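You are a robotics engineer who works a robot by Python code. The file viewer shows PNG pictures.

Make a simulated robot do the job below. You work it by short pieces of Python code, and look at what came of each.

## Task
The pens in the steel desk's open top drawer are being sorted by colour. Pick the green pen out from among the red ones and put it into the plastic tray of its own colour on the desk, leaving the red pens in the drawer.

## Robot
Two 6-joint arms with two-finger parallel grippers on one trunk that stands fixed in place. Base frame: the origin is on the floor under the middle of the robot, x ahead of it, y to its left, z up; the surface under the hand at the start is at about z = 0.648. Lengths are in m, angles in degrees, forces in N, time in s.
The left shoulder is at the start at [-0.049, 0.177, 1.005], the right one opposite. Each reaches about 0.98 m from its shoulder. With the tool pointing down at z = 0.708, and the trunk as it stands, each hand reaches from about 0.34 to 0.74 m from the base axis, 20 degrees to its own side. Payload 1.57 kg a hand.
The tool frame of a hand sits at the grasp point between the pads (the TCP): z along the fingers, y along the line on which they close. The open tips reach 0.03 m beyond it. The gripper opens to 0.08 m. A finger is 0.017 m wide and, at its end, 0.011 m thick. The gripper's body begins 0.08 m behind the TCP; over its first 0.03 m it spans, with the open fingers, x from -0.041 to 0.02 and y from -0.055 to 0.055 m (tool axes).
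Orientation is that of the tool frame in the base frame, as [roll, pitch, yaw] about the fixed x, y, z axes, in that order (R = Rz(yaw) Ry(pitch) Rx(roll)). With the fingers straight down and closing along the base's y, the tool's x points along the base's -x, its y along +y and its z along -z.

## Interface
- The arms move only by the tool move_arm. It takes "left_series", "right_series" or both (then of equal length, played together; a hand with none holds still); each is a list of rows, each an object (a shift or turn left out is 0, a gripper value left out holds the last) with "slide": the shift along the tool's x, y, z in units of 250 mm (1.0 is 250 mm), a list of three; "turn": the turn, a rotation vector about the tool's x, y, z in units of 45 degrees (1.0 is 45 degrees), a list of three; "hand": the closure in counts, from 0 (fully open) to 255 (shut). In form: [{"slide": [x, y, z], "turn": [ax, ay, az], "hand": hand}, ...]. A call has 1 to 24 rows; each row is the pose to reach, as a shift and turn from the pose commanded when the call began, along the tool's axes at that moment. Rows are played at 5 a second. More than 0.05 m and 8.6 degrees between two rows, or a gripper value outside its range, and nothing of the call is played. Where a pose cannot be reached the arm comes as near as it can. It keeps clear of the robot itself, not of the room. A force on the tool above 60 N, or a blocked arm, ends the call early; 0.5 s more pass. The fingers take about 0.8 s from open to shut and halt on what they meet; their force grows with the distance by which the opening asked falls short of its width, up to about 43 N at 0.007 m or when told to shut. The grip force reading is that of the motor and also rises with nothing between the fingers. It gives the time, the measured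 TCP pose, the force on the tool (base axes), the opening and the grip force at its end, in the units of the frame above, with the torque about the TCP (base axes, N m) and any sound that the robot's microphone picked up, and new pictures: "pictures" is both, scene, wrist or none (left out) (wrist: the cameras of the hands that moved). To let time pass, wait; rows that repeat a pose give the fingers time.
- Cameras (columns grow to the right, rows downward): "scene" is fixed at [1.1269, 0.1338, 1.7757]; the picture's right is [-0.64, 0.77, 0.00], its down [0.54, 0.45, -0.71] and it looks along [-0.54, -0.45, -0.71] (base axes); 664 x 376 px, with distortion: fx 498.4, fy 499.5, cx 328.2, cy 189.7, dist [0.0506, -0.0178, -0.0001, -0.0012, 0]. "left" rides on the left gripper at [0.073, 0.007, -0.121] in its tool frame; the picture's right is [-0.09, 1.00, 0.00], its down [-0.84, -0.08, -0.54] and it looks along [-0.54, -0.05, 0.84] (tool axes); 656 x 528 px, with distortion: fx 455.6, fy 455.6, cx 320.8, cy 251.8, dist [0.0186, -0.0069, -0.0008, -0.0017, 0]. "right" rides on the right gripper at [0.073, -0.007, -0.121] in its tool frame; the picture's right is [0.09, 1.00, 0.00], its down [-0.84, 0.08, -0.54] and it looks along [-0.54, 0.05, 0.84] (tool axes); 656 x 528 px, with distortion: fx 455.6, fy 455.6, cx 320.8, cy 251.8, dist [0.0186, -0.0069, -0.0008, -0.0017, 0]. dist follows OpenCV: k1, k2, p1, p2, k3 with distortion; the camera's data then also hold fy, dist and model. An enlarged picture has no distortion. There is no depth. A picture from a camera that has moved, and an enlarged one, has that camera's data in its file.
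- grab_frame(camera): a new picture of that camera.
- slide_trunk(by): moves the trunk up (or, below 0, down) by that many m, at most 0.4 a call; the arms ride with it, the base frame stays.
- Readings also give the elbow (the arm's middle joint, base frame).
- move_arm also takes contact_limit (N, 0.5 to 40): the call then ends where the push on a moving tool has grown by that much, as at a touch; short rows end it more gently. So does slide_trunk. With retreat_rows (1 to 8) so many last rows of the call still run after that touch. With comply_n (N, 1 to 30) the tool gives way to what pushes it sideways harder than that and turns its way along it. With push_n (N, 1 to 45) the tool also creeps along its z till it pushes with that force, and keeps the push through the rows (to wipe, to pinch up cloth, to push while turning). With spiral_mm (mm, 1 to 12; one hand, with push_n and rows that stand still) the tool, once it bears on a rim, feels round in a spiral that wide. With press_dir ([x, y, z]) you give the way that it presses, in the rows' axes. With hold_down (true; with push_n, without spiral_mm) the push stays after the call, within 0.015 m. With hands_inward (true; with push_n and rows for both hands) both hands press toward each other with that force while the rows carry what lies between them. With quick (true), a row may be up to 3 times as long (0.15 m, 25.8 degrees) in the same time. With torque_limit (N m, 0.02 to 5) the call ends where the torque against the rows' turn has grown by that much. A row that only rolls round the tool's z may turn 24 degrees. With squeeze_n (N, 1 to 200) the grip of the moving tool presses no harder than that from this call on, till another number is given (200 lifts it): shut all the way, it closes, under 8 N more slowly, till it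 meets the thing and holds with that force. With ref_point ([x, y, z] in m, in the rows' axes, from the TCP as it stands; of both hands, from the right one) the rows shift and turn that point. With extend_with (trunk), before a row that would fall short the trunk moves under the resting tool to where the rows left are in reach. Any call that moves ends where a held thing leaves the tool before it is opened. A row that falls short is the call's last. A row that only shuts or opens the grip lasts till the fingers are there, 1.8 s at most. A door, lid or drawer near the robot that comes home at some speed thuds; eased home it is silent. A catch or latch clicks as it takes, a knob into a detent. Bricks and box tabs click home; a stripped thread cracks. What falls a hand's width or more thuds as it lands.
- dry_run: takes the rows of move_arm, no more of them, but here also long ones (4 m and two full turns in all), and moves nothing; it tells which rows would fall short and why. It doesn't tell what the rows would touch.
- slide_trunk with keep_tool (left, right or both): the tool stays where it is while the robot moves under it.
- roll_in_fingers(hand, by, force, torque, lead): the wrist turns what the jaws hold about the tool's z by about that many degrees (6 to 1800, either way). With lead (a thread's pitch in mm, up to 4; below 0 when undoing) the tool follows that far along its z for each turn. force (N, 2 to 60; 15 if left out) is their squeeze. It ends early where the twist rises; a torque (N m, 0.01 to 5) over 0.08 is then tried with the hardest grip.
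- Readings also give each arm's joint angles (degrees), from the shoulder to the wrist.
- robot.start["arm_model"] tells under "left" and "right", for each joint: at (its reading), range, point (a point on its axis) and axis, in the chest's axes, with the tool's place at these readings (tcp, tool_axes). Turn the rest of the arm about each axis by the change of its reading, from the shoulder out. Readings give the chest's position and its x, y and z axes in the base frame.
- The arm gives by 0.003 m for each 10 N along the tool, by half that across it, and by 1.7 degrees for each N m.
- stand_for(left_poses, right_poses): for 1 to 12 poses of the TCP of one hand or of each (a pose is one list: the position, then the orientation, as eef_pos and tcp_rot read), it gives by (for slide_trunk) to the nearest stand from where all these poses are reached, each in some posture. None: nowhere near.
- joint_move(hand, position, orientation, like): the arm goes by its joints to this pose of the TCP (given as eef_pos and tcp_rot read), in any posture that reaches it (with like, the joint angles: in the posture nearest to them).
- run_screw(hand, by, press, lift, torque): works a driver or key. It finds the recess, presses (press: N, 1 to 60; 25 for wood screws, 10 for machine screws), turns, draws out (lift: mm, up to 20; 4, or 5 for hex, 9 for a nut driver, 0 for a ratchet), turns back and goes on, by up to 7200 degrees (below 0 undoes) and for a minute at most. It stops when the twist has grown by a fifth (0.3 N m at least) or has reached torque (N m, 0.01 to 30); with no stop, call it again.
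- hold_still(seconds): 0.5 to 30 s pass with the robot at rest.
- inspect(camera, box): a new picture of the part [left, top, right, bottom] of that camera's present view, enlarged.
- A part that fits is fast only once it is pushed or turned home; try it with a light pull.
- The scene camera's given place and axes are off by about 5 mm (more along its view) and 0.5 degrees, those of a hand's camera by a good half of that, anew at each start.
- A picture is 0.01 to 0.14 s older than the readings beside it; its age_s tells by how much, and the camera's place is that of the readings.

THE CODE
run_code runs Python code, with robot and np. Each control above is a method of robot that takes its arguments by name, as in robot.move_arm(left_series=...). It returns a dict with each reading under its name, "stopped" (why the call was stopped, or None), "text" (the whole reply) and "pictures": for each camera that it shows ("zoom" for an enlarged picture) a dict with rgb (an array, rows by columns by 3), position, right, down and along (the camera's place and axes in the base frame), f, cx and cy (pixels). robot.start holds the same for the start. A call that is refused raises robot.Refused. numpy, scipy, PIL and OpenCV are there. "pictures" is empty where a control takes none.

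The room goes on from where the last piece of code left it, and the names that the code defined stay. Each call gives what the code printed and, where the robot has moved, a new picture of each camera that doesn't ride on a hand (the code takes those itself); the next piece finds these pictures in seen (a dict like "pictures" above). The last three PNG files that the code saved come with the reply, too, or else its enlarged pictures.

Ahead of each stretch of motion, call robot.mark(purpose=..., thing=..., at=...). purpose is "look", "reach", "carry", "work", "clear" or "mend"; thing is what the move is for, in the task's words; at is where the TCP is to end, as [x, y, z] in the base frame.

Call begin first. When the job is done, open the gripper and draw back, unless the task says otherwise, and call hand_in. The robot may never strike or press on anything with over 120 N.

Request:
begin()

```text
The code runs in /workdir/runs/start0.
clock: 0.0
left_eef_pos: [0.4844, -0.0855, 1.1107]
left_tcp_rot: [-179.9, 0.1, 179.9]
left_ft_force: [-0.2, -0.5, -0.2]
left_ft_torque: [-0.02, 0.02, -0.03]
left_finger_gap: 0.08
left_grip_force: 0.0
left_joint angles: [-28.3, 25.2, 0.0, 75.0, -3.5, 83.3, 28.5]
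left_elbow: [0.1197, 0.1039, 1.295]
right_eef_pos: [0.2802, -0.3862, 1.0542]
right_tcp_rot: [-179.9, 0.0, -179.9]
right_ft_force: [0.1, -0.1, -0.8]
right_ft_torque: [0.01, 0.01, 0.02]
right_finger_gap: 0.0797
right_grip_force: 0.0
right_joint angles: [35.9, -9.7, 0.0, 95.1, 4.4, 83.9, -36.1]
right_elbow: [-0.0525, -0.1436, 1.3466]
trunk travel left (down, up): [-0.286, 0.042]
chest position: [-0.079, -0.0008, 1.0093]
chest axes: [[0.9914, 0.0004, -0.1309], [-0.0004, 1.0, 0.0], [0.1309, 0.0001, 0.9914]]
at 0 s; pictures: scene
```

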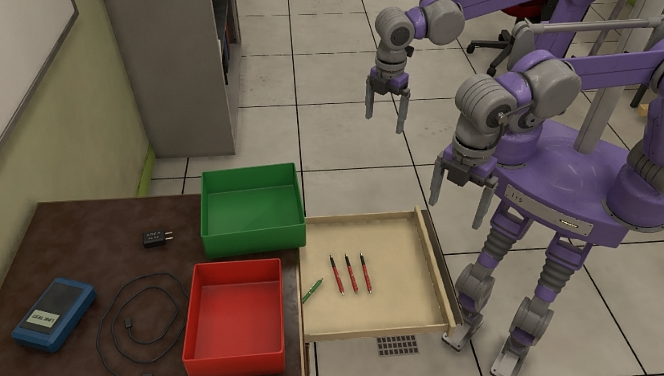

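```python
from PIL import Image
import cv2
print(robot.start.keys())
print(robot.start['arm_model'])
r=robot.inspect(camera='scene',box=[270,220,400,330])
z=r['pictures']['zoom']; Z1=z
print({k:v for k,v in z.items() if k!='rgb'}, z['rgb'].shape)
Image.fromarray(z['rgb']).save('z1.png')
r=robot.inspect(camera='scene',box=[170,140,480,376])
z=r['pictures']['zoom']; Z2=z
print({k:v for k,v in z.items() if k!='rgb'}, z['rgb'].shape)
Image.fromarray(z['rgb']).save('z2.png')
r=robot.grab_frame(camera='left')
z=r['pictures']['left']; L0=z
print({k:v for k,v in z.items() if k!='rgb'}, z['rgb'].shape)
Image.fromarray(z['rgb']).save('l0.png')
print({k:v for k,v in robot.start['pictures']['scene'].items() if k!='rgb'})
```

```text
dict_keys(['stopped', 'text', 'clock', 'left_eef_pos', 'left_tcp_rot', 'left_ft_force', 'left_ft_torque', 'left_finger_gap', 'left_grip_force', 'left_joint angles', 'left_elbow', 'right_eef_pos', 'right_tcp_rot', 'right_ft_force', 'right_ft_torque', 'right_finger_gap', 'right_grip_force', 'right_joint angles', 'right_elbow', 'trunk travel left (down, up)', 'chest position', 'chest axes', 'pictures', 'arm_model'])
{'left': {'at': [-28.33, 25.2, 0.0, 74.95, -3.53, 83.28, 28.51], 'range': [[-129.0, 129.0], [-52.0, 84.0], [0.0, 0.0], [28.0, 167.0], [-164.0, 164.0], [-115.0, 115.0], [-172.0, 172.0]], 'point': [[0.03, 0.1766, -0.1619], [0.03, 0.1766, 0.0], [0.0686, 0.1558, 0.0932], [0.1586, 0.1072, 0.3105], [0.4279, -0.0379, 0.3928], [0.5159, -0.0854, 0.3928], [0.5245, -0.0855, 0.3284]], 'axis': [[0.0, 0.0, 1.0], [0.0, 0.0, 0.0], [0.0, 0.0, 0.0], [0.0, 0.0, 0.0], [-0.8803, 0.4745, 0.0], [0.4736, 0.8786, 0.0615], [-0.132, 0.0018, 0.9913]], 'slides': [False, False, False, False, False, False, False], 'tcp': [0.545, -0.0858, 0.1747], 'tool_axes': [[-0.9913, 0.0003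, -0.132], [0.0005, 1.0, -0.0017], [0.132, -0.0018, -0.9913]]}, 'right': {'at': [35.86, -9.7, 0.0, 95.06, 4.43, 83.9, -36.12], 'range': [[-129.0, 129.0], [-52.0, 84.0], [0.0, 0.0], [28.0, 167.0], [-164.0, 164.0], [-115.0, 115.0], [-172.0, 172.0]], 'point': [[0.03, -0.1766, -0.1619], [0.03, -0.1766, 0.0], [0.0159, -0.1664, 0.1015], [-0.0169, -0.1427, 0.3383], [0.2389, -0.3275, 0.3104], [0.3199, -0.3861, 0.3104], [0.3284, -0.3861, 0.2459]], 'axis': [[0.0, 0.0, -1.0], [0.0, 0.0, 0.0], [0.0, 0.0, 0.0], [0.0, 0.0, 0.0], [0.8104, -0.5858, 0.0], [0.5841, 0.808, 0.0773], [0.1311, 0.0, -0.9914]], 'slides': [False, False, False, False, False, False, False], 'tcp': [0.3488, -0.3861, 0.0923], 'tool_axes': [[-0.9914, -0.0004, -0.1311], [-0.0004, 1.0, 0.0], [0.1311, 0.0, -0.9914]]}}
{'position': array([1.1269, 0.1338, 1.7757]), 'right': array([-0.6397,  0.7686,  0.    ]), 'down': array([ 0.5447,  0.4534, -0.7055]), 'along': array([-0.5423, -0.4514, -0.7087]), 'f': 1718.0, 'cx': 308.4, 'cy': -104.2, 'age_s': 0.025} (377, 664, 3)
{'position': array([1.1269, 0.1338, 1.7757]), 'right': array([-0.6397,  0.7686,  0.    ]), 'down': array([ 0.5447,  0.4534, -0.7055]), 'along': array([-0.5423, -0.4514, -0.7087]), 'f': 801.6, 'cx': 336.7, 'cy': 79.6, 'age_s': 0.025} (377, 664, 3)
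{'position': array([ 0.4121, -0.0789,  1.2313]), 'right': array([ 0.0902,  0.996 , -0.0015]), 'down': array([ 0.837 , -0.075 ,  0.5421]), 'along': array([ 0.5397, -0.0501, -0.8404]), 'f': 455.6, 'cx': 320.8, 'cy': 251.8, 'fy': 455.6, 'dist': array([ 0.0186, -0.0069, -0.0008, -0.0017,  0.    ]), 'model': 'radial', 'age_s': 0.05} (528, 656, 3)
{'position': array([1.1269, 0.1338, 1.7757]), 'right': array([-0.6397,  0.7686,  0.    ]), 'down': array([ 0.5447,  0.4534, -0.7055]), 'along': array([-0.5423, -0.4514, -0.7087]), 'f': 498.4, 'cx': 328.2, 'cy': 189.7, 'fy': 499.5, 'dist': array([ 0.0506, -0.0178, -0.0001, -0.0012,  0.    ]), 'model': 'radial', 'age_s': 0.025}
at 0 s; pictures: z1.png, z2.png, l0.png
```

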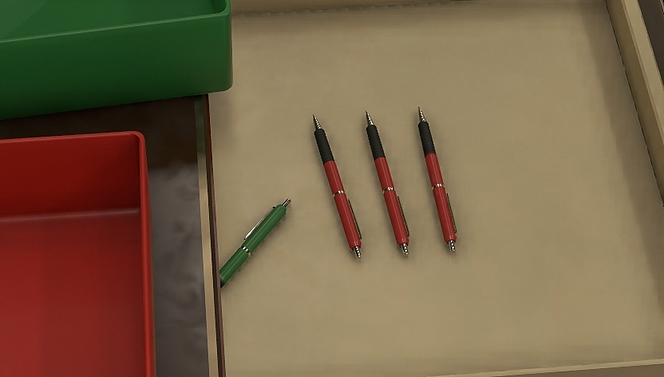

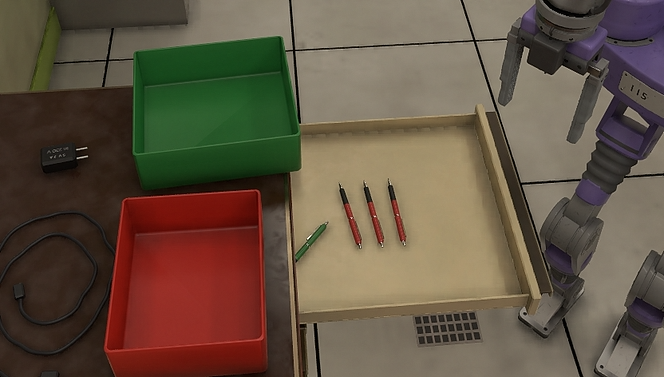

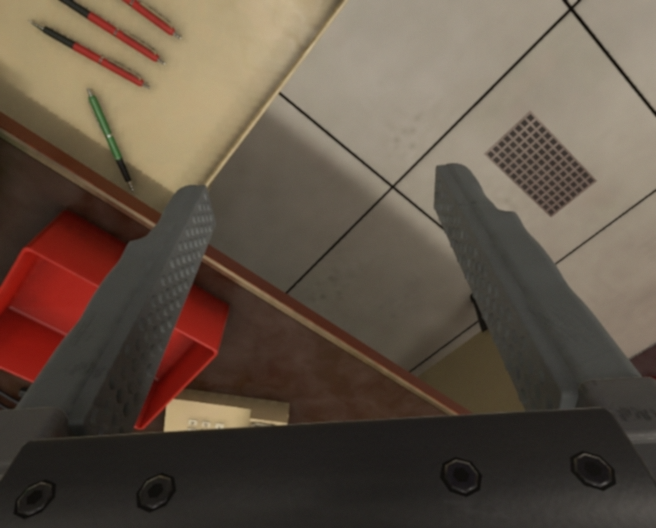

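```python
r=robot.grab_frame(camera='right')
z=r['pictures']['right']; R0=z
print({k:v for k,v in z.items() if k!='rgb'}, z['rgb'].shape)
Image.fromarray(z['rgb']).save('r0.png')
r=robot.inspect(camera='left',box=[0,0,260,210])
z=r['pictures']['zoom']; LZ=z
print({k:v for k,v in z.items() if k!='rgb'}, z['rgb'].shape)
Image.fromarray(z['rgb']).save('lz.png')
```

```text
{'position': array([ 0.2051, -0.3941,  1.1747]), 'right': array([-0.0923,  0.9958, -0.    ]), 'down': array([0.8364, 0.0776, 0.5427]), 'along': array([ 0.5404,  0.0501, -0.84  ]), 'f': 455.6, 'cx': 320.8, 'cy': 251.8, 'fy': 455.6, 'dist': array([ 0.0186, -0.0069, -0.0008, -0.0017,  0.    ]), 'model': 'radial', 'age_s': 0.037} (528, 656, 3)
{'position': array([ 0.4121, -0.0789,  1.2313]), 'right': array([ 0.0902,  0.996 , -0.0015]), 'down': array([ 0.837 , -0.075 ,  0.5421]), 'along': array([ 0.5397, -0.0501, -0.8404]), 'f': 1150.4, 'cx': 804.4, 'cy': 631.3, 'age_s': 0.05} (527, 656, 3)
at 0 s; pictures: r0.png, lz.png
```

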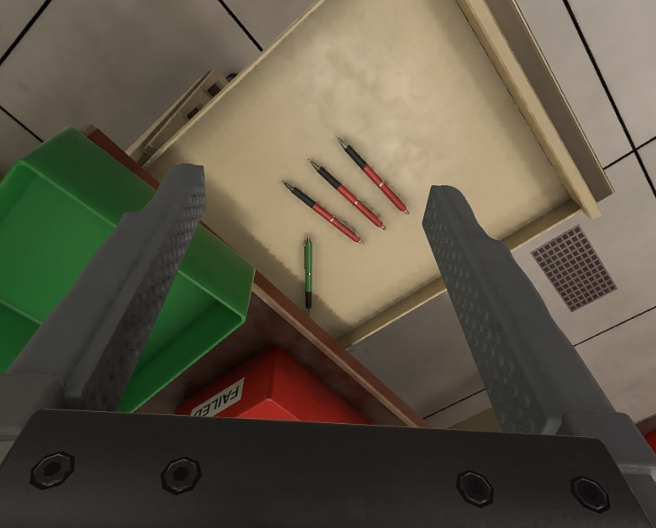

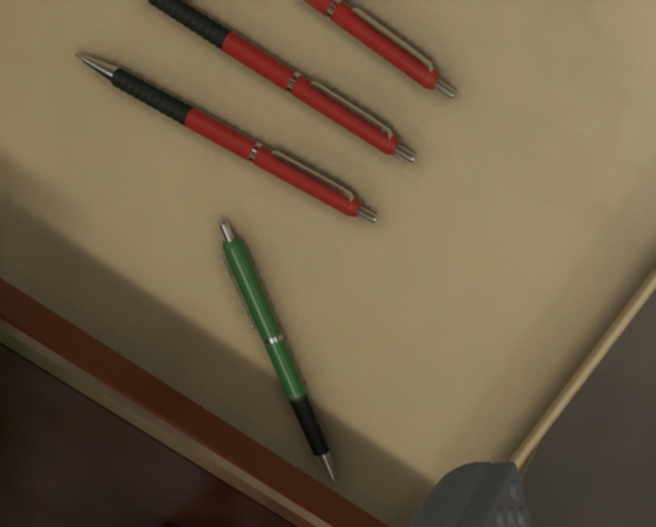

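```python
r=robot.inspect(camera='right',box=[220,130,460,330])
z=r['pictures']['zoom']; RZ=z
print({k:v for k,v in z.items() if k!='rgb'}, z['rgb'].shape)
Image.fromarray(z['rgb']).save('rz.png')
r=robot.inspect(camera='right',box=[0,90,400,430])
z=r['pictures']['zoom']; RZ2=z
print({k:v for k,v in z.items() if k!='rgb'}, z['rgb'].shape)
Image.fromarray(z['rgb']).save('rz2.png')
r=robot.inspect(camera='scene',box=[180,150,330,280])
z=r['pictures']['zoom']; Z3=z
print({k:v for k,v in z.items() if k!='rgb'}, z['rgb'].shape)
Image.fromarray(z['rgb']).save('z3.png')
```

```text
{'position': array([ 0.2051, -0.3941,  1.1747]), 'right': array([-0.0923,  0.9958, -0.    ]), 'down': array([0.8364, 0.0776, 0.5427]), 'along': array([ 0.5404,  0.0501, -0.84  ]), 'f': 1202.6, 'cx': 277.0, 'cy': 320.9, 'age_s': 0.037} (527, 656, 3)
{'position': array([ 0.2051, -0.3941,  1.1747]), 'right': array([-0.0923,  0.9958, -0.    ]), 'down': array([0.8364, 0.0776, 0.5427]), 'along': array([ 0.5404,  0.0501, -0.84  ]), 'f': 708.3, 'cx': 513.0, 'cy': 250.6, 'age_s': 0.037} (527, 656, 3)
{'position': array([1.1269, 0.1338, 1.7757]), 'right': array([-0.6397,  0.7686,  0.    ]), 'down': array([ 0.5447,  0.4534, -0.7055]), 'along': array([-0.5423, -0.4514, -0.7087]), 'f': 1449.7, 'cx': 543.6, 'cy': 115.0, 'age_s': 0.025} (377, 664, 3)
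at 0 s; pictures: rz.png, rz2.png, z3.png
```

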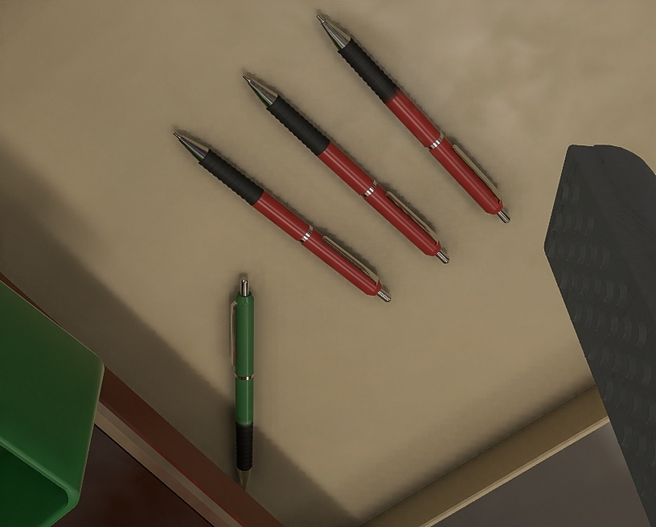

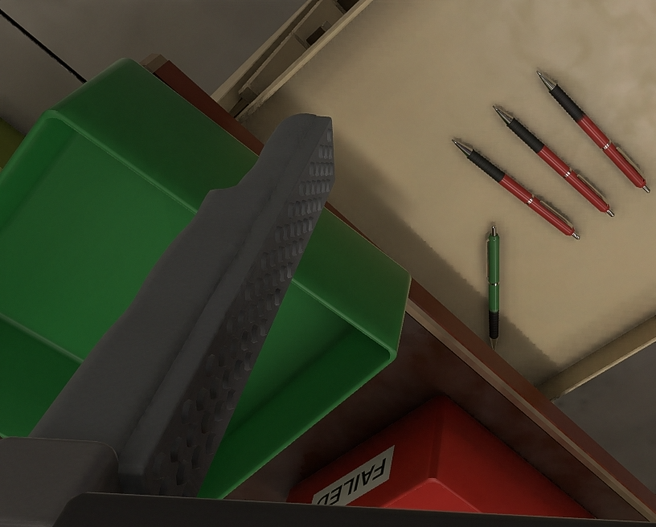

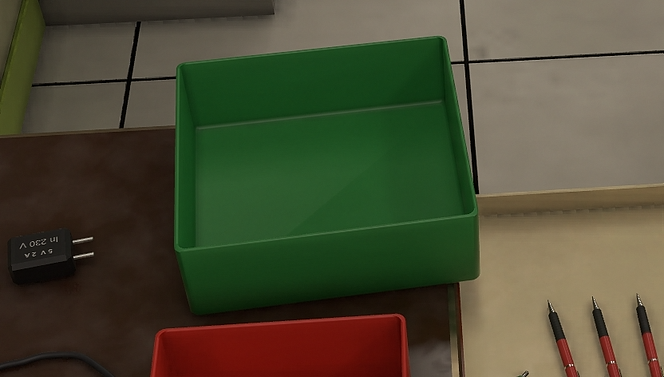

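```python
def ray(c,u,v):
    if 'dist' in c:
        K=np.array([[c['f'],0,c['cx']],[0,c.get('fy',c['f']),c['cy']],[0,0,1]])
        p=cv2.undistortPoints(np.array([[[u,v]]],float),K,np.array(c['dist']))[0,0]
    else:
        p=((u-c['cx'])/c['f'],(v-c['cy'])/c['f'])
    d=c['along']+p[0]*c['right']+p[1]*c['down']
    return np.array(c['position']),d/np.linalg.norm(d)
def tri(*obs):
    A=np.zeros((3,3));b=np.zeros(3);rs=[ray(*o) for o in obs]
    for o,d in rs:
        M=np.eye(3)-np.outer(d,d);A+=M;b+=M@o
    p=np.linalg.solve(A,b)
    return p.round(4),[round(float(np.linalg.norm(np.cross(p-o,d))),4) for o,d in rs]
def onz(c,u,v,z):
    o,d=ray(c,u,v);return (o+d*(z-o[2])/d[2]).round(4)
def proj(c,p):
    d=np.array(p)-c['position'];z=d@c['along']
    return np.array([c['cx']+c['f']*(d@c['right'])/z,c['cy']+c['f']*(d@c['down'])/z])
print('green button',tri((LZ,224,221),(RZ,244.5,279),(Z1,290,200)),tri((LZ,224,221),(RZ,244.5,279)))
print('green ring',tri((LZ,273.5,340),(RZ,244.5,377),(Z1,245,249)),tri((LZ,273.5,340),(RZ,244.5,377)))
print('green grip start',tri((LZ,298,399),(RZ,244,425)))
print('green tip',tri((LZ,335,483),(RZ,244,490)))
print('red1 tip',tri((LZ,77,54),(RZ,174,133),(Z1,313.5,115)))
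print('red1 button',tri((LZ,377,217),(RZ,390,299),(Z1,359,258)))
print('red1 ring',tri((LZ,255,152),(RZ,306,234),(Z1,338.5,192)))
print('red2 button',tri((LZ,414,158),(RZ,447,261),(Z1,406,255)))
print('red3 button',tri((LZ,453,94),(RZ,508,220),(Z1,453,251)))
print('tray top corner (near red, drawer side)',tri((RZ2,394,360),(Z3,476,214)))
print('tray bottom corner',tri((RZ2,410,277),(Z3,479,277)))
print('tray top corner far',tri((RZ2,50,110),(Z3,445,37)))
```

```text
green button (array([ 0.5263, -0.3825,  0.6368]), [0.0017, 0.0013, 0.0021]) (array([ 0.5248, -0.3809,  0.639 ]), [0.0007, 0.0007])
green ring (array([ 0.5861, -0.3774,  0.6409]), [0.0019, 0.0009, 0.0025]) (array([ 0.5857, -0.3761,  0.6408]), [0.0008, 0.0008])
green grip start (array([ 0.6186, -0.3739,  0.6409]), [0.0007, 0.0007])
green tip (array([ 0.6698, -0.3705,  0.6376]), [0.0001, 0.0001])
red1 tip (array([ 0.4478, -0.4232,  0.6356]), [0.0021, 0.0017, 0.0021])
red1 button (array([ 0.532 , -0.3061,  0.6359]), [0.0023, 0.0022, 0.0034])
red1 ring (array([ 0.4962, -0.355 ,  0.639 ]), [0.0021, 0.0026, 0.004])
red2 button (array([ 0.5064, -0.28  ,  0.6359]), [0.0022, 0.0021, 0.0033])
red3 button (array([ 0.4801, -0.2537,  0.6362]), [0.0022, 0.0024, 0.0038])
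tray top corner (near red, drawer side) (array([ 0.5265, -0.4431,  0.8196]), [0.0005, 0.0005])
tray bottom corner (array([ 0.5242, -0.4445,  0.7278]), [0.0004, 0.0004])
tray top corner far (array([ 0.3695, -0.6256,  0.8147]), [0.0022, 0.0022])
at 0 s; pictures: none, as the robot has not moved
```

```python
for zz in (0.72,0.728,0.735):
    print(zz)
    print(' scene edge',onz(Z1,208,95,zz),onz(Z1,223,376,zz), 'inner', onz(Z1,196,97,zz),onz(Z1,209,376,zz))
    print(' right edge upper',onz(RZ,97,400,zz),onz(RZ,235,527,zz),' inner',onz(RZ,94,424,zz),onz(RZ,208,527,zz),' lower',onz(RZ,105,367,zz),onz(RZ,285,527,zz))
    print(' left edge upper',onz(LZ,0,315,zz),onz(LZ,325,527,zz),' inner',onz(LZ,0,343,zz),onz(LZ,280,527,zz),' lower',onz(LZ,0,279,zz),onz(LZ,388,527,zz))
print('green tray top corners')
for uv in [(177,65),(445,37),(476,214),(175,249)]:
    print(onz(Z3,*uv,0.818))
print('red tray top')
for uv in [(123,198),(260,190),(266,338),(105,350)]:
    print(onz(Z2,*uv,0.818))
print(tri((RZ2,434,478),(Z1,141,132)))
print(tri((RZ2,434,478),(Z1,141,132),(L0,24,250)))
print('red bottom',tri((RZ2,442,393),(L0,68,210)))
```

```text
0.72
 scene edge [ 0.5369 -0.4588  0.72  ] [ 0.7094 -0.2891  0.72  ] inner [ 0.5444 -0.4647  0.72  ] [ 0.7155 -0.2964  0.72  ]
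 right edge upper [ 0.5495 -0.4472  0.72  ] [ 0.6233 -0.3767  0.72  ]  inner [ 0.5639 -0.4484  0.72  ] [ 0.6245 -0.3903  0.72  ]  lower [ 0.5302 -0.4437  0.72  ] [ 0.6209 -0.3515  0.72  ]
 left edge upper [ 0.5396 -0.4544  0.72  ] [ 0.6573 -0.3425  0.72  ]  inner [ 0.552  -0.4605  0.72  ] [ 0.6552 -0.365   0.72  ]  lower [ 0.5241 -0.4469  0.72  ] [ 0.6601 -0.3111  0.72  ]
0.728
 scene edge [ 0.5414 -0.4543  0.728 ] [ 0.7126 -0.2859  0.728 ] inner [ 0.5488 -0.4601  0.728 ] [ 0.7186 -0.2931  0.728 ]
 right edge upper [ 0.5435 -0.4462  0.728 ] [ 0.6159 -0.377   0.728 ]  inner [ 0.5576 -0.4475  0.728 ] [ 0.6171 -0.3904  0.728 ]  lower [ 0.5245 -0.4428  0.728 ] [ 0.6136 -0.3522  0.728 ]
 left edge upper [ 0.5376 -0.4485  0.728 ] [ 0.6534 -0.3384  0.728 ]  inner [ 0.5498 -0.4545  0.728 ] [ 0.6514 -0.3605  0.728 ]  lower [ 0.5224 -0.4411  0.728 ] [ 0.6562 -0.3075  0.728 ]
0.735
 scene edge [ 0.5453 -0.4504  0.735 ] [ 0.7153 -0.2831  0.735 ] inner [ 0.5526 -0.4562  0.735 ] [ 0.7213 -0.2903  0.735 ]
 right edge upper [ 0.5382 -0.4454  0.735 ] [ 0.6095 -0.3773  0.735 ]  inner [ 0.5521 -0.4466  0.735 ] [ 0.6107 -0.3904  0.735 ]  lower [ 0.5195 -0.4421  0.735 ] [ 0.6072 -0.3529  0.735 ]
 left edge upper [ 0.5359 -0.4434  0.735 ] [ 0.6501 -0.3348  0.735 ]  inner [ 0.5479 -0.4493  0.735 ] [ 0.6481 -0.3566  0.735 ]  lower [ 0.5209 -0.4361  0.735 ] [ 0.6528 -0.3043  0.735 ]
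green tray top corners
[ 0.5681 -0.7918  0.818 ]
[ 0.3729 -0.6202  0.818 ]
[ 0.5255 -0.4435  0.818 ]
[ 0.7194 -0.6148  0.818 ]
red tray top
[ 0.7837 -0.5605  0.818 ]
[ 0.6443 -0.4158  0.818 ]
[ 0.8095 -0.2478  0.818 ]
[ 0.9512 -0.3929  0.818 ]
(array([ 0.6453, -0.4153,  0.8182]), [0.0021, 0.0021])
(array([ 0.6454, -0.4157,  0.8192]), [0.003, 0.0013, 0.0018])
red bottom (array([ 0.6475, -0.4154,  0.7249]), [0.0005, 0.0005])
at 0 s; pictures: none, as the robot has not moved
```

```python
r=robot.inspect(camera='scene',box=[340,20,440,140])
z=r['pictures']['zoom']; G1=z
Image.fromarray(z['rgb']).resize((1328,754),Image.LANCZOS).save('g1.png')
r=robot.inspect(camera='scene',box=[410,110,520,235])
z=r['pictures']['zoom']; G2=z
Image.fromarray(z['rgb']).resize((1328,754),Image.LANCZOS).save('g2.png')
for G,p in ((G1,np.array(robot.start['right_eef_pos'])),(G2,np.array(robot.start['left_eef_pos']))):
    print(G['f'])
    for o in [(0,0,0),(0,0.04,-0.03),(0,-0.04,-0.03),(0.041,0.055,0.08),(0.041,-0.055,0.08),(-0.02,0.055,0.08),(-0.02,-0.055,0.08),(0.041,0.055,0.11),(0.041,-0.055,0.11),(-0.02,0.055,0.11),(-0.073,0,0.121),(0,0,0.155),(0,0,0.22)]:
        print(o,(2*proj(G,p+o)).round())
```

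```text
1579.4
(0, 0, 0) [645. 574.]
(0, 0.04, -0.03) [724. 678.]
(0, -0.04, -0.03) [555. 597.]
(0.041, 0.055, 0.08) [726. 502.]
(0.041, -0.055, 0.08) [474. 389.]
(-0.02, 0.055, 0.08) [821. 425.]
(-0.02, -0.055, 0.08) [573. 319.]
(0.041, 0.055, 0.11) [735. 428.]
(0.041, -0.055, 0.11) [478. 317.]
(-0.02, 0.055, 0.11) [832. 353.]
(-0.073, 0, 0.121) [787. 214.]
(0, 0, 0.155) [682. 209.]
(0, 0, 0.22) [700.  34.]
1507.4
(0, 0, 0) [636. 545.]
(0, 0.04, -0.03) [733. 673.]
(0, -0.04, -0.03) [506. 552.]
(0.041, 0.055, 0.08) [796. 519.]
(0.041, -0.055, 0.08) [447. 343.]
(-0.02, 0.055, 0.08) [898. 400.]
(-0.02, -0.055, 0.08) [555. 236.]
(0.041, 0.055, 0.11) [822. 440.]
(0.041, -0.055, 0.11) [462. 264.]
(-0.02, 0.055, 0.11) [925. 320.]
(-0.073, 0, 0.121) [839. 116.]
(0, 0, 0.155) [744. 146.]
(0, 0, 0.22) [798. -55.]
at 0 s; pictures: g1.png, g2.png
```

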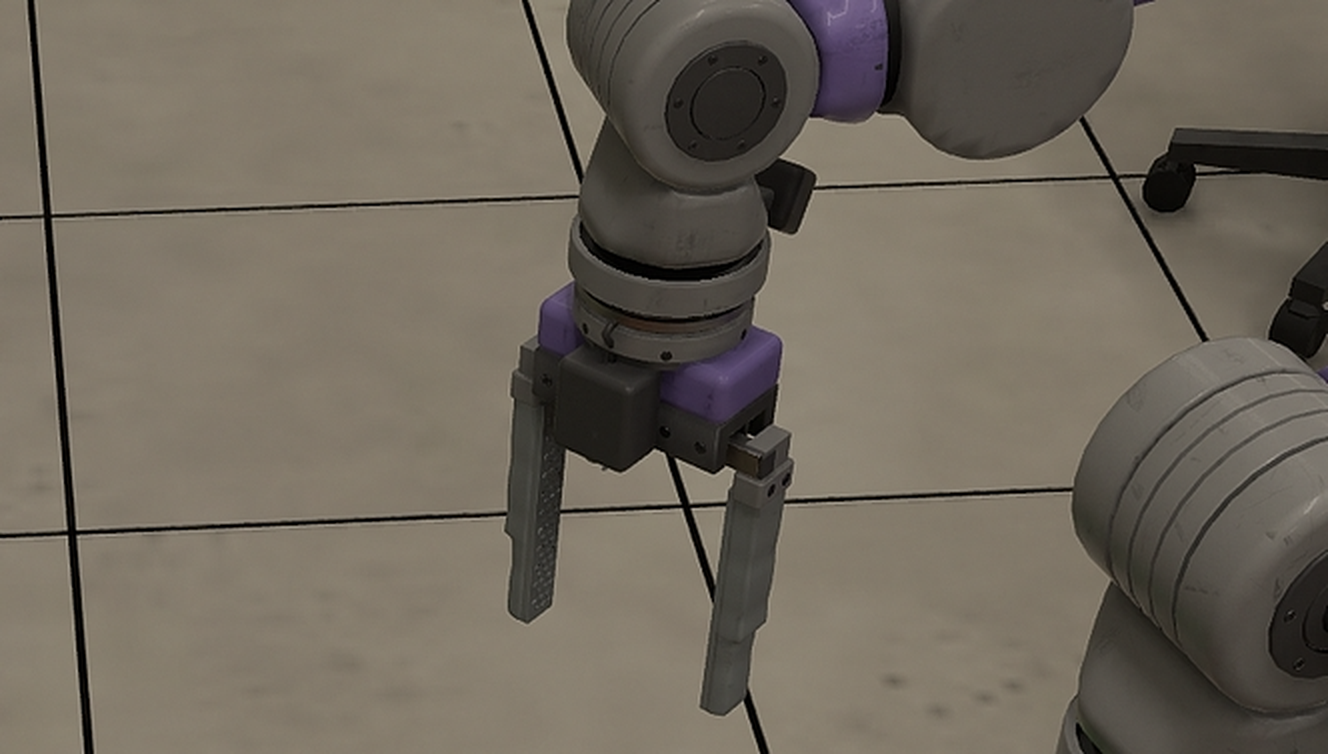

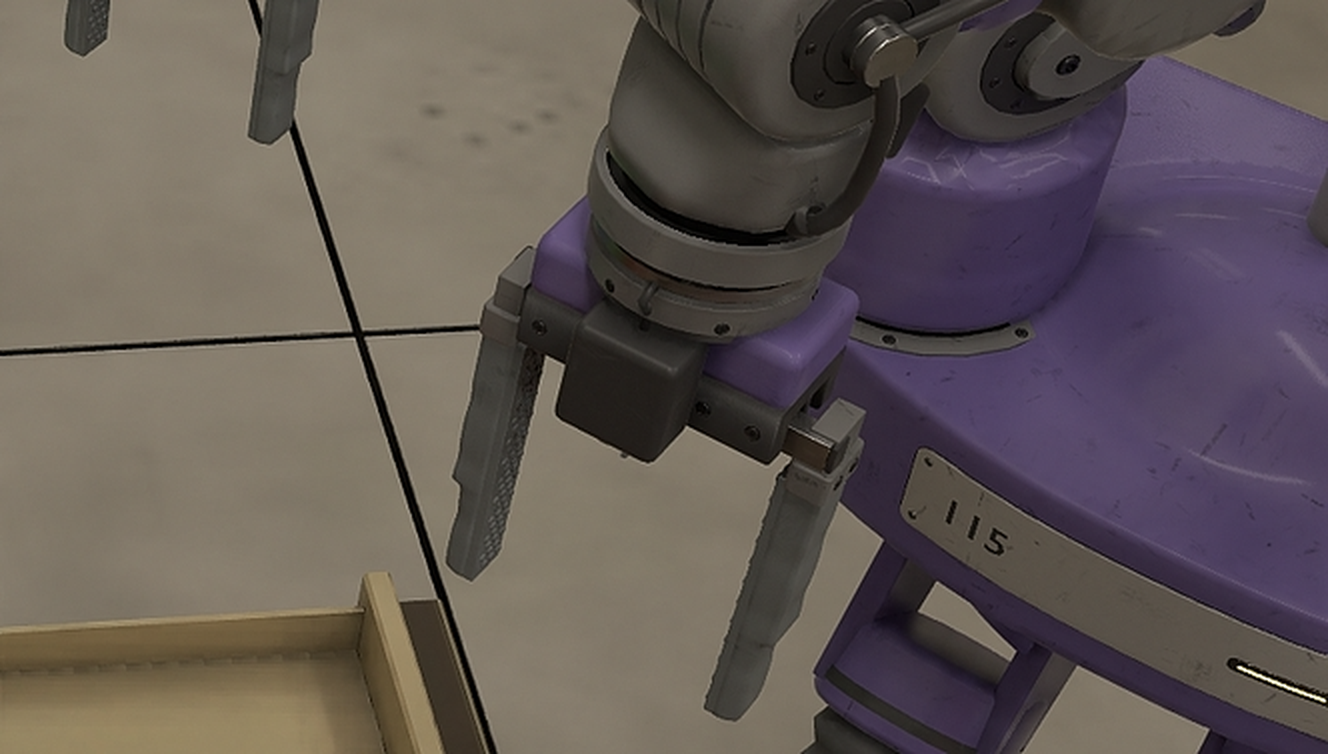

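```python
from scipy.spatial.transform import Rotation as Rot, Slerp
Rdown=np.diag([-1.,1,-1])
def Rtool(yaw,tilt,roll=0):
    # tilt>0: fingers point outward (+x), body leans toward the robot
    return Rot.from_euler('z',yaw,degrees=True).as_matrix()@Rot.from_euler('x',-roll,degrees=True).as_matrix()@Rot.from_euler('y',-tilt,degrees=True).as_matrix()@Rdown
print(Rtool(4,15).round(3))
def boxpts(x,y,z,s=0.004):
    g=[np.linspace(a,b,max(2,int((b-a)/s)+1)) for a,b in (x,y,z)]
    return np.stack(np.meshgrid(*g),-1).reshape(-1,3)
def grip_pts(gap):
    h=gap/2
    P={'fing':np.vstack([boxpts((-.0085,.0085),(-h-.011,h+.011),(0,.03)),boxpts((-.0095,.0095),(-h-.015,h+.015),(-.1,0))]),
       'body':np.vstack([boxpts((-.02,.02),(-.042,.042),(-.125,-.08)),boxpts((-.041,0),(-.02,.02),(-.125,-.08)),boxpts((-.035,.035),(-.035,.035),(-.2,-.125))]),
       'cam':boxpts((.055,.1),(-.035,.02),(-.15,-.105))}
    return P
def prism_d(P,poly,z0,z1):
    poly=np.array(poly,np.float32)
    d=np.array([-cv2.pointPolygonTest(poly*1000,(float(p[0]*1000),float(p[1]*1000)),True)/1000 for p in P])
    dz=np.maximum(P[:,2]-z1,z0-P[:,2])
    return np.where((d>0)&(dz>0),np.hypot(d,dz),np.maximum(d,dz)).min()
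e=np.array([0.723,0.691]);n=np.array([-0.691,0.723]);e0=np.array([0.6159,-0.377])
desk=[e0-.35*e,e0+.5*e,e0+.5*e-.6*n,e0-.35*e-.6*n]
gt=[(0.5681,-0.7918),(0.3729,-0.6202),(0.5255,-0.4425),(0.7194,-0.6148)]
rt=[(0.7837,-0.5605),(0.6443,-0.4158),(0.8095,-0.2478),(0.9512,-0.3929)]
def clear(p,R,gap):
    out={}
    for k,P in grip_pts(gap).items():
        W=P@R.T+p
        out[k]=[round(float(prism_d(W,*o))*1000) for o in ((desk,.695,.73),(gt,.728,.82),(rt,.728,.82))]
    return out
for gx in (0.56,0.57,0.58):
    for t in (0,12,18,24):
        R=Rtool(4,t);tip=np.array([gx,-0.3761+(gx-0.5857)*0.072,0.637]);p=tip-0.03*R[:,2]
        print(gx,t,clear(p,R,0.028))
def pose(r): return np.array(r['right_eef_pos']),Rot.from_euler('xyz',r['right_tcp_rot'],degrees=True).as_matrix()
def mkrows(p0,R0_,wps):
    rows=[]
    for p,R,h in wps:
        row={'slide':(R0_.T@(np.array(p)-p0)/0.25).tolist(),'turn':(np.degrees(Rot.from_matrix(R0_.T@R).as_rotvec())/45).tolist()}
        if h is not None: row['hand']=int(round(h))
        rows.append(row)
    return rows
p0,Rs=pose(robot.start)
Rg=Rtool(4,18);pg=np.array([0.568,-0.3774,0.637])-0.03*Rg[:,2]
for yaw in (4,-20,-40):
    Rp=Rtool(yaw,18)
    print(robot.dry_run(right_series=mkrows(p0,Rs,[(pg-0.1*Rg[:,2],Rg,160),(pg,Rg,160),([0.49,-0.37,0.72],Rg,None),([0.49,-0.38,0.88],Rg,None),([0.5,-0.59,0.88],Rp,None),([0.5,-0.59,0.765],Rp,None)]))['text'])
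```

```text
[[-0.964 -0.07   0.258]
 [-0.067  0.998  0.018]
 [-0.259  0.    -0.966]]
0.56 0 {'fing': [10, 44, 73], 'body': [17, 27, 47], 'cam': [62, 31, 137]}
0.56 12 {'fing': [17, 33, 90], 'body': [20, 20, 68], 'cam': [69, 50, 164]}
0.56 18 {'fing': [21, 33, 97], 'body': [23, 20, 80], 'cam': [73, 58, 176]}
0.56 24 {'fing': [25, 33, 103], 'body': [27, 20, 92], 'cam': [79, 66, 187]}
0.57 0 {'fing': [3, 51, 64], 'body': [17, 30, 37], 'cam': [58, 28, 127]}
0.57 12 {'fing': [11, 35, 81], 'body': [18, 20, 59], 'cam': [63, 42, 154]}
0.57 18 {'fing': [15, 33, 88], 'body': [20, 20, 71], 'cam': [67, 51, 166]}
0.57 24 {'fing': [18, 33, 94], 'body': [22, 20, 82], 'cam': [72, 59, 177]}
0.58 0 {'fing': [-3, 58, 54], 'body': [17, 36, 28], 'cam': [54, 27, 117]}
0.58 12 {'fing': [5, 40, 71], 'body': [16, 21, 50], 'cam': [58, 35, 144]}
0.58 18 {'fing': [9, 34, 78], 'body': [17, 20, 61], 'cam': [61, 44, 156]}
0.58 24 {'fing': [12, 33, 85], 'body': [18, 20, 73], 'cam': [66, 52, 167]}
every row is in reach
every row is in reach
every row is in reach
at 0 s; pictures: scene
```

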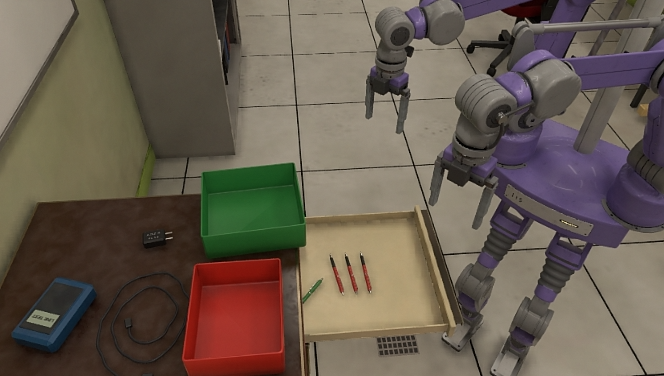

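```python
def ease(t): return 0.5-0.5*np.cos(np.pi*t)
def bez(P,s):
    P=[np.array(p,float) for p in P]
    while len(P)>1: P=[a*(1-s)+b*s for a,b in zip(P[:-1],P[1:])]
    return P[0]
def along(curve,N):
    curve=np.array(curve);L=np.r_[0,np.cumsum(np.linalg.norm(np.diff(curve,axis=0),axis=1))]
    S=ease(np.arange(1,N+1)/N)
    return [np.array([np.interp(s*L[-1],L,curve[:,k]) for k in range(3)]) for s in S],S
def slerp(A,B,s): return Slerp([0,1],Rot.from_matrix([A,B]))(float(np.clip(s,0,1))).as_matrix()
ppre=pg-0.07*Rg[:,2]
pts,S=along([bez([p0,ppre-0.17*Rg[:,2],ppre],s) for s in np.linspace(0,1,200)],16)
wps=[(p,slerp(Rs,Rg,s/0.75),166*min(1,s/0.5)) for p,s in zip(pts,S)]
print(max(np.linalg.norm(np.diff([p0]+pts,axis=0),axis=1)))
cl=[clear(p,R,0.08*(1-h/255)) for p,R,h in wps[7:]]
m=min(min(min(v) for v in c.values()) for c in cl);print('min clearance',m)
if m>=15:
    robot.mark(purpose='reach',thing='green pen',at=pg.round(4).tolist())
    r=robot.move_arm(right_series=mkrows(p0,Rs,wps),pictures='wrist')
    print(r['text']);last=r
    R1=r['pictures']['right'];Image.fromarray(R1['rgb']).save('r1.png')
    print(ppre)
    z=robot.inspect(camera='right',box=[170,60,470,300])['pictures']['zoom'];RZ3=z
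    Image.fromarray(z['rgb']).save('rz3.png')
```

```text
0.04076934240201939
min clearance 20
clock: 3.6
left_eef_pos: [0.4845, -0.0855, 1.1107]
left_tcp_rot: [-179.9, 0.1, 179.9]
left_ft_force: [0.1, -0.4, 0.4]
left_ft_torque: [0.0, -0.01, 0.01]
left_finger_gap: 0.08
left_grip_force: 0.0
left_joint angles: [-28.3, 25.2, 0.0, 75.0, -3.5, 83.3, 28.5]
left_elbow: [0.1197, 0.1039, 1.295]
right_eef_pos: [0.5354, -0.3788, 0.735]
right_tcp_rot: [179.8, 17.9, -176.2]
right_ft_force: [0.3, -0.3, -0.9]
right_ft_torque: [-0.04, 0.01, -0.02]
right_finger_gap: 0.028
right_grip_force: 0.0
right_joint angles: [21.7, 45.6, 0.0, 137.2, 11.3, 67.1, -28.1]
right_elbow: [0.21, -0.2686, 1.2151]
right joints allow a turn about the tool's z of: [200.0, -140.0]
trunk travel left (down, up): [-0.286, 0.042]
chest position: [-0.0789, -0.0008, 1.0093]
chest axes: [[0.9914, 0.0, -0.1309], [0.0, 1.0, 0.0], [0.1309, 0.0, 0.9914]]
[ 0.53717358 -0.37955559  0.73210565]
at 4 s; pictures: scene, r1.png, rz3.png
```

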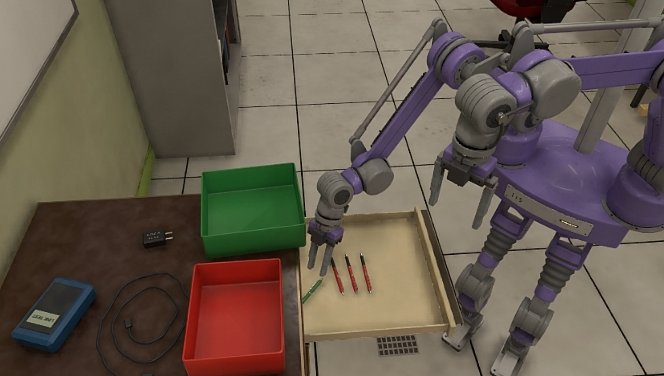

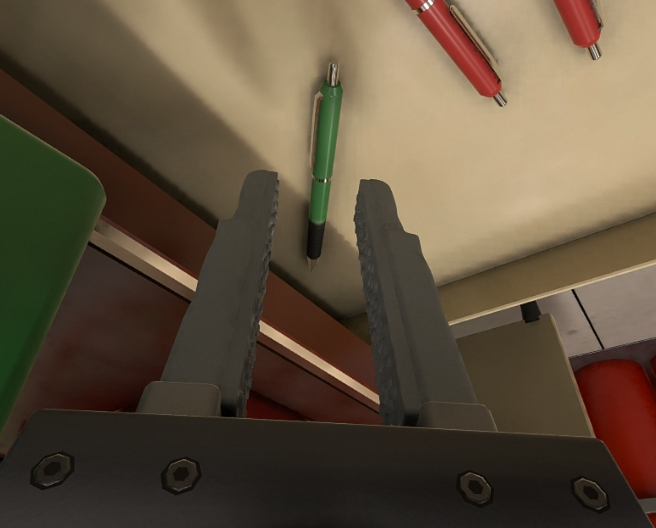

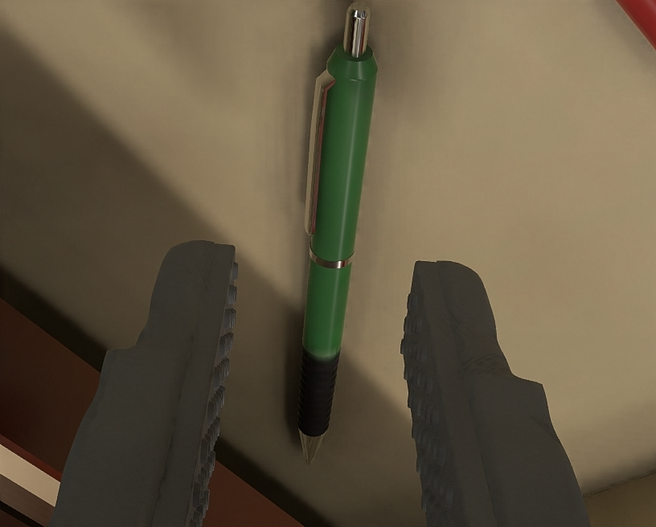

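```python
print({k:v for k,v in RZ3.items() if k!='rgb'})
print('button',tri((LZ,224,221),(RZ,244.5,279),(RZ3,359,8)),tri((RZ,244.5,279),(RZ3,359,8)),tri((LZ,224,221),(RZ3,359,8)))
print('ring',tri((LZ,273.5,340),(RZ,244.5,377),(RZ3,331,259)),tri((RZ,244.5,377),(RZ3,331,259)),tri((LZ,273.5,340),(RZ3,331,259)),tri((Z1,245,249),(RZ3,331,259)))
print('tip',tri((LZ,335,483),(RZ,244,490),(RZ3,310,465)),tri((RZ,244,490),(RZ3,310,465)))
print('red1 button',tri((LZ,377,217),(RZ,390,299),(R1,503,104)),tri((RZ,390,299),(R1,503,104)))
print('red2 button',tri((LZ,414,158),(RZ,447,261),(R1,596,57)),tri((RZ,447,261),(R1,596,57)))
for zz in (0.632,0.638,0.644,0.653):
    a,b,c=onz(RZ3,359,8,zz),onz(RZ3,331,257,zz),onz(RZ3,310,465,zz)
    print(zz,a,b,c,np.linalg.norm(c-a),np.degrees(np.arctan2(*(c-a)[[1,0]])),'dia',np.linalg.norm(onz(RZ3,307,300,zz)-onz(RZ3,347,303,zz)))
p1,Rm=pose(last)
for o in [(0.005,-.014,.03),(0.005,.014,.03),(0.0085,-.014,.025),(0.0085,.014,.025),(0,0,.03),(0,0,.1)]:
    print(o,proj(RZ3,p1+Rm@o).round())
print('desk edge',onz(R1,102,220,.728),onz(R1,378,394,.728),[float((onz(R1,*uv,.728)[:2]-e0)@n) for uv in ((102,220),(378,394))])
z=robot.inspect(camera='scene',box=[270,200,400,320])['pictures']['zoom']
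Image.fromarray(z['rgb']).save('z4.png')
```

```text
{'position': array([ 0.4289, -0.3933,  0.8264]), 'right': array([-0.1571,  0.9872, -0.0267]), 'down': array([0.6229, 0.1201, 0.773 ]), 'along': array([ 0.7663,  0.1047, -0.6338]), 'f': 998.2, 'cx': 329.0, 'cy': 420.0, 'age_s': 0.04}
button (array([ 0.5241, -0.379 ,  0.6431]), [0.0008, 0.0026, 0.0025]) (array([ 0.5145, -0.3802,  0.6609]), [0.0024, 0.0024]) (array([ 0.5234, -0.377 ,  0.6465]), [0.0006, 0.0006])
ring (array([ 0.5841, -0.3742,  0.6463]), [0.0014, 0.0028, 0.0026]) (array([ 0.558 , -0.3771,  0.6799]), [0.0008, 0.0008]) (array([ 0.5835, -0.3723,  0.649 ]), [0.001, 0.001]) (array([ 0.5883, -0.3749,  0.6465]), [0.0026, 0.0026])
tip (array([ 0.6661, -0.3678,  0.6455]), [0.0012, 0.0038, 0.003]) (array([ 0.6467, -0.37  ,  0.6634]), [0.0016, 0.0016])
red1 button (array([ 0.5284, -0.3027,  0.6455]), [0.0012, 0.0031, 0.0026]) (array([ 0.5217, -0.3071,  0.6574]), [0.0019, 0.0019])
red2 button (array([ 0.5027, -0.2769,  0.6462]), [0.0012, 0.0033, 0.0025]) (array([ 0.4981, -0.2814,  0.6555]), [0.002, 0.002])
0.632 [ 0.5317 -0.376   0.632 ] [ 0.5988 -0.371   0.632 ] [ 0.6879 -0.3636  0.632 ] 0.15669141648475834 4.5389296944941275 dia 0.010829589096544684
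0.638 [ 0.5286 -0.3765  0.638 ] [ 0.5936 -0.3717  0.638 ] [ 0.6799 -0.3645  0.638 ] 0.15177512971498328 4.534785832719196 dia 0.010430723848324252
0.644 [ 0.5254 -0.3771  0.644 ] [ 0.5883 -0.3724  0.644 ] [ 0.6719 -0.3655  0.644 ] 0.14695853156588093 4.527284989835647 dia 0.010131633629380802
0.653 [ 0.5206 -0.3779  0.653 ] [ 0.5804 -0.3734  0.653 ] [ 0.6599 -0.3668  0.653 ] 0.13974154715044493 4.555938164230806 dia 0.009525754563287898
(0.005, -0.014, 0.03) [247. 272.]
(0.005, 0.014, 0.03) [417. 287.]
(0.0085, -0.014, 0.025) [246. 265.]
(0.0085, 0.014, 0.025) [422. 281.]
(0, 0, 0.03) [329. 307.]
(0, 0, 0.1) [329. 168.]
desk edge [ 0.5453 -0.4479  0.728 ] [ 0.6626 -0.3272  0.728 ] [-0.0024761000000000214, 0.003735700000000036]
at 4 s; pictures: z4.png
```

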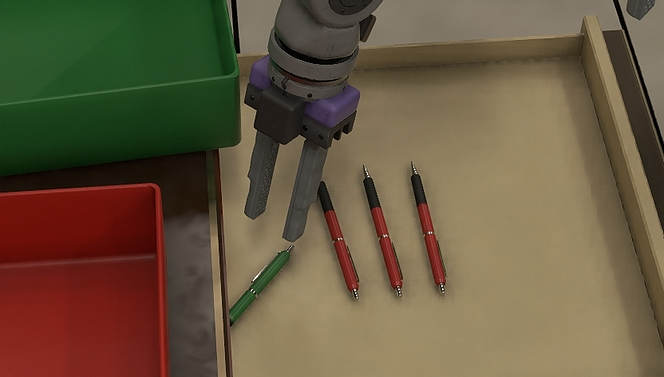

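```python
from scipy.optimize import least_squares
Z4=z
cams={'S':0,'L':1,'R':2}
obs={
'gb':[('L',LZ,224,221),('R',RZ,244.5,279),('S',Z1,290,200),('R',RZ3,359,10)],
'gr':[('L',LZ,273.5,341),('R',RZ,244.5,376),('S',Z1,245,249),('R',RZ3,331,257)],
'gt':[('L',LZ,335,483),('R',RZ,244,490),('R',RZ3,310,465)],
'r1t':[('L',LZ,77,54),('R',RZ,174,133),('S',Z1,313.5,115)],
'r1b':[('L',LZ,377,217),('R',RZ,390,299),('S',Z1,359,258),('R',R1,503,104)],
'r1r':[('L',LZ,255,152),('R',RZ,306,234),('S',Z1,338.5,192),('R',R1,425,6)],
'r2b':[('L',LZ,414,158),('R',RZ,447,261),('S',Z1,406,255),('R',R1,596,57)],
'r3b':[('L',LZ,453,94),('R',RZ,508,220),('S',Z1,453,251)],
'r2t':[('R',RZ,244,76),('S',Z1,366,111)],
'r3t':[('R',RZ,318,15),('S',Z1,419,107)],
'gc':[('R',RZ2,394,360),('S',Z3,476,214)],
'gcb':[('R',RZ2,410,277),('S',Z3,479,277),('R',R1,104,190)],
'gc2':[('R',RZ2,50,110),('S',Z3,445,37)],
'rc':[('R',RZ2,434,478),('S',Z1,141,132),('L',L0,24,250)],
}
names=list(obs)
def proj2(c,p,e):
    M=np.array([c['right'],c['down'],c['along']]);q=M@(p-c['position'])
    q=Rot.from_rotvec(e[3:]).apply(q-e[:3])
    return q[:2]/q[2]
def nrm(c,u,v):
    o,d=ray(c,u,v);return np.array([d@c['right'],d@c['down']])/(d@c['along'])
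known=[('S',Z4,272,228,p1+Rm@[0,0,.03],2.5),('S',G1,(526+722)/4,(617+708)/4,np.array(robot.start['right_eef_pos'])+[0,0,-.03],3),('S',G2,(468+727)/4,(570+712)/4,np.array(robot.start['left_eef_pos'])+[0,0,-.03],3),('R',RZ3,325,254,p1+Rm@[.007,0,.028],np.array([3,10]))]
sig=np.array([[.005,.005,.008]+[np.radians(.5)]*3,[.003]*3+[np.radians(.3)]*3,[.003]*3+[np.radians(.3)]*3])
def res(x):
    E=x[:18].reshape(3,6);P=x[18:].reshape(-1,3);o=[(E/sig).ravel()]
    for nme,p in zip(names,P):
        for k,c,u,v in obs[nme]:
            o.append((proj2(c,p,E[cams[k]])-nrm(c,u,v))*c['f']/(3 if 'c' in nme else 1.5))
    for k,c,u,v,p,s in known: o.append((proj2(c,p,E[cams[k]])-nrm(c,u,v))*c['f']/s)
    return np.concatenate(o)
x0=np.r_[np.zeros(18),np.concatenate([tri(*[o[1:] for o in obs[k]])[0] for k in names])]
s=least_squares(res,x0,x_scale=0.003);print(s.cost)
sd=np.sqrt(np.diag(np.linalg.inv(s.jac.T@s.jac)))
print((s.x[:18].reshape(3,6)/sig).round(1))
for k,p,d in zip(names,s.x[18:].reshape(-1,3),sd[18:].reshape(-1,3)): print(k,p.round(4),d.round(4))
Ecam=s.x[:18].reshape(3,6)
```

```text
12.78348099695376
[[ 0.3 -0.3 -0.1 -0.7 -0.5  1.3]
 [-0.3  0.2  0.2 -0.1  0.5  0.4]
 [ 0.   0.6 -1.   1.2 -1.5  0. ]]
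gb [ 0.5218 -0.376   0.6547] [0.0013 0.0006 0.0019]
gr [ 0.5807 -0.3713  0.6566] [0.0014 0.0006 0.0018]
gt [ 0.662  -0.3643  0.6559] [0.0018 0.0007 0.0019]
r1t [ 0.4449 -0.4158  0.6544] [0.0014 0.0009 0.0021]
r1b [ 0.5269 -0.301   0.6545] [0.0013 0.0008 0.0019]
r1r [ 0.4925 -0.3485  0.658 ] [0.0013 0.0007 0.0019]
r2b [ 0.5016 -0.2754  0.6548] [0.0013 0.0008 0.0019]
r3b [ 0.476  -0.2498  0.6552] [0.0014 0.0009 0.0021]
r2t [ 0.4135 -0.3854  0.6547] [0.0015 0.001  0.0023]
r3t [ 0.3818 -0.3549  0.6546] [0.0015 0.001  0.0024]
gc [ 0.5213 -0.4376  0.8323] [0.0024 0.0018 0.003 ]
gcb [ 0.5191 -0.4375  0.743 ] [0.0022 0.0012 0.0025]
gc2 [ 0.3672 -0.6165  0.8296] [0.0022 0.0025 0.0039]
rc [ 0.6393 -0.4097  0.8303] [0.0021 0.0017 0.0025]
at 4 s; pictures: none, as the robot has not moved
```

```python
def fix(c,k):
    e=Ecam[cams[k]];M=np.array([c['right'],c['down'],c['along']]);M2=Rot.from_rotvec(e[3:]).as_matrix()@M
    d=dict(c);d['position']=c['position']+M.T@e[:3];d['right'],d['down'],d['along']=M2;return d
for zz in (0.736,0.74,0.744):
    P=[onz(fix(c,k),u,v,zz) for c,k,u,v in [(Z1,'S',208,95),(Z1,'S',223,376),(RZ,'R',97,400),(RZ,'R',235,527),(LZ,'L',0,315),(LZ,'L',325,527),(R1,'R',102,220),(R1,'R',378,394)]]
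    print(zz,[round(float((p[:2]-e0)@n),4) for p in P])
e1=e0+0.009*n
desk=[e1-.35*e,e1+.5*e,e1+.5*e-.6*n,e1-.35*e-.6*n]
gt=[onz(fix(Z3,'S'),*uv,0.831)[:2] for uv in [(177,65),(445,37),(476,214),(175,249)]]
rt=[onz(fix(Z2,'S'),*uv,0.831)[:2] for uv in [(123,198),(260,190),(266,338),(105,350)]]
print(gt,np.mean(gt,0),rt)
def clear(p,R,gap,extra=None):
    out={};G=grip_pts(gap)
    if extra is not None:G['pen']=extra
    for k,P in G.items():
        W=P@R.T+p
        out[k]=[round(float(prism_d(W,*o))*1000) for o in ((desk,.705,.741),(gt,.74,.832),(rt,.74,.832))]
    return out
for gx in (0.565,0.57,0.575,0.582):
    for t in (18,22):
        R=Rtool(4.7,t);tip=np.array([gx,-0.3712+(gx-0.5807)*0.083,0.651]);p=tip-0.03*R[:,2]
        print(gx,t,clear(p,R,0.028))
print(p1+Rm@[0,0,.088])
```

```text
0.736 [0.0053, 0.0099, 0.0036, 0.0035, 0.0053, 0.0051, 0.0041, 0.0096]
0.74 [0.0053, 0.0099, 0.006, 0.0059, 0.0081, 0.008, 0.009, 0.0143]
0.744 [0.0053, 0.0099, 0.0084, 0.0084, 0.0109, 0.0108, 0.0139, 0.0189]
[array([ 0.5654, -0.7799]), array([ 0.3689, -0.6133]), array([ 0.5204, -0.4366]), array([ 0.7148, -0.6033])] [ 0.542375 -0.608275] [array([ 0.7784, -0.549 ]), array([ 0.6388, -0.4079]), array([ 0.8021, -0.2402]), array([ 0.9435, -0.3819])]
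0.565 18 {'fing': [11, 31, 86], 'body': [21, 18, 69], 'cam': [65, 49, 165]}
0.565 22 {'fing': [14, 31, 90], 'body': [22, 18, 77], 'cam': [68, 54, 172]}
0.57 18 {'fing': [9, 32, 81], 'body': [20, 18, 64], 'cam': [62, 46, 160]}
0.57 22 {'fing': [11, 31, 86], 'body': [21, 18, 72], 'cam': [65, 51, 167]}
0.575 18 {'fing': [5, 33, 77], 'body': [18, 18, 60], 'cam': [59, 42, 155]}
0.575 22 {'fing': [8, 31, 81], 'body': [19, 18, 67], 'cam': [62, 47, 162]}
0.582 18 {'fing': [1, 36, 70], 'body': [16, 18, 53], 'cam': [55, 37, 148]}
0.582 22 {'fing': [3, 33, 75], 'body': [17, 18, 61], 'cam': [57, 42, 155]}
[ 0.5623674  -0.37670097  0.6512602 ]
at 4 s; pictures: none, as the robot has not moved
```

```python
Rg=Rtool(4.7,18)
pg=np.array([0.566,-0.3724,0.6505])-0.03*Rg[:,2]
pts,S=along([bez([p1,pg-0.035*Rg[:,2],pg],s) for s in np.linspace(0,1,100)],6)
pts=[bez([p1,pg-0.03*Rg[:,2],pg],s) for s in list(np.linspace(0,0.9,12)[1:])+[0.95,0.98,1.0]]
wps=[(p,slerp(Rm,Rg,(i+1)/8),None) for i,p in enumerate(pts)]
robot.mark(purpose='reach',thing='green pen',at=pg.round(4).tolist())
r=robot.move_arm(right_series=mkrows(p1,Rm,wps),contact_limit=3,pictures='wrist')
print(r['text'],pg);last=r
R2=r['pictures']['right'];Image.fromarray(R2['rgb']).save('r2.png')
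RZ4=robot.inspect(camera='right',box=[200,70,440,270])['pictures']['zoom'];Image.fromarray(RZ4['rgb']).save('rz4.png')
Z5=robot.inspect(camera='scene',box=[270,255,380,320])['pictures']['zoom'];Image.fromarray(Z5['rgb']).save('z5.png')
```

```text
clock: 7.1
left_eef_pos: [0.4844, -0.0854, 1.1107]
left_tcp_rot: [-179.9, 0.1, 179.9]
left_ft_force: [0.1, -0.2, 1.3]
left_ft_torque: [0.01, -0.05, -0.03]
left_finger_gap: 0.08
left_grip_force: 0.1
left_joint angles: [-28.3, 25.2, 0.0, 75.0, -3.5, 83.3, 28.5]
left_elbow: [0.1197, 0.1039, 1.295]
right_eef_pos: [0.5589, -0.3737, 0.6789]
right_tcp_rot: [-179.7, 18.1, -175.5]
right_ft_force: [-1.5, -0.7, 0.6]
right_ft_torque: [0.0, 0.01, 0.05]
right_finger_gap: 0.028
right_grip_force: 0.0
right_joint angles: [20.1, 55.0, 0.0, 139.8, 10.6, 66.5, -27.0]
right_elbow: [0.2409, -0.2721, 1.1643]
right joints allow a turn about the tool's z of: [200.0, -140.0]
trunk travel left (down, up): [-0.286, 0.042]
chest position: [-0.079, -0.0007, 1.0092]
chest axes: [[0.9914, 0.0, -0.1309], [0.0, 1.0, -0.0001], [0.1309, 0.0001, 0.9914]]
stopped in row 14 (right hand): the force on the tool changed by as much as was asked; the commanded pose now lies on the row's line, as far along as the tool got [ 0.55676066 -0.37315961  0.6790317 ]
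at 7 s; pictures: scene, r2.png, rz4.png, z5.png
```

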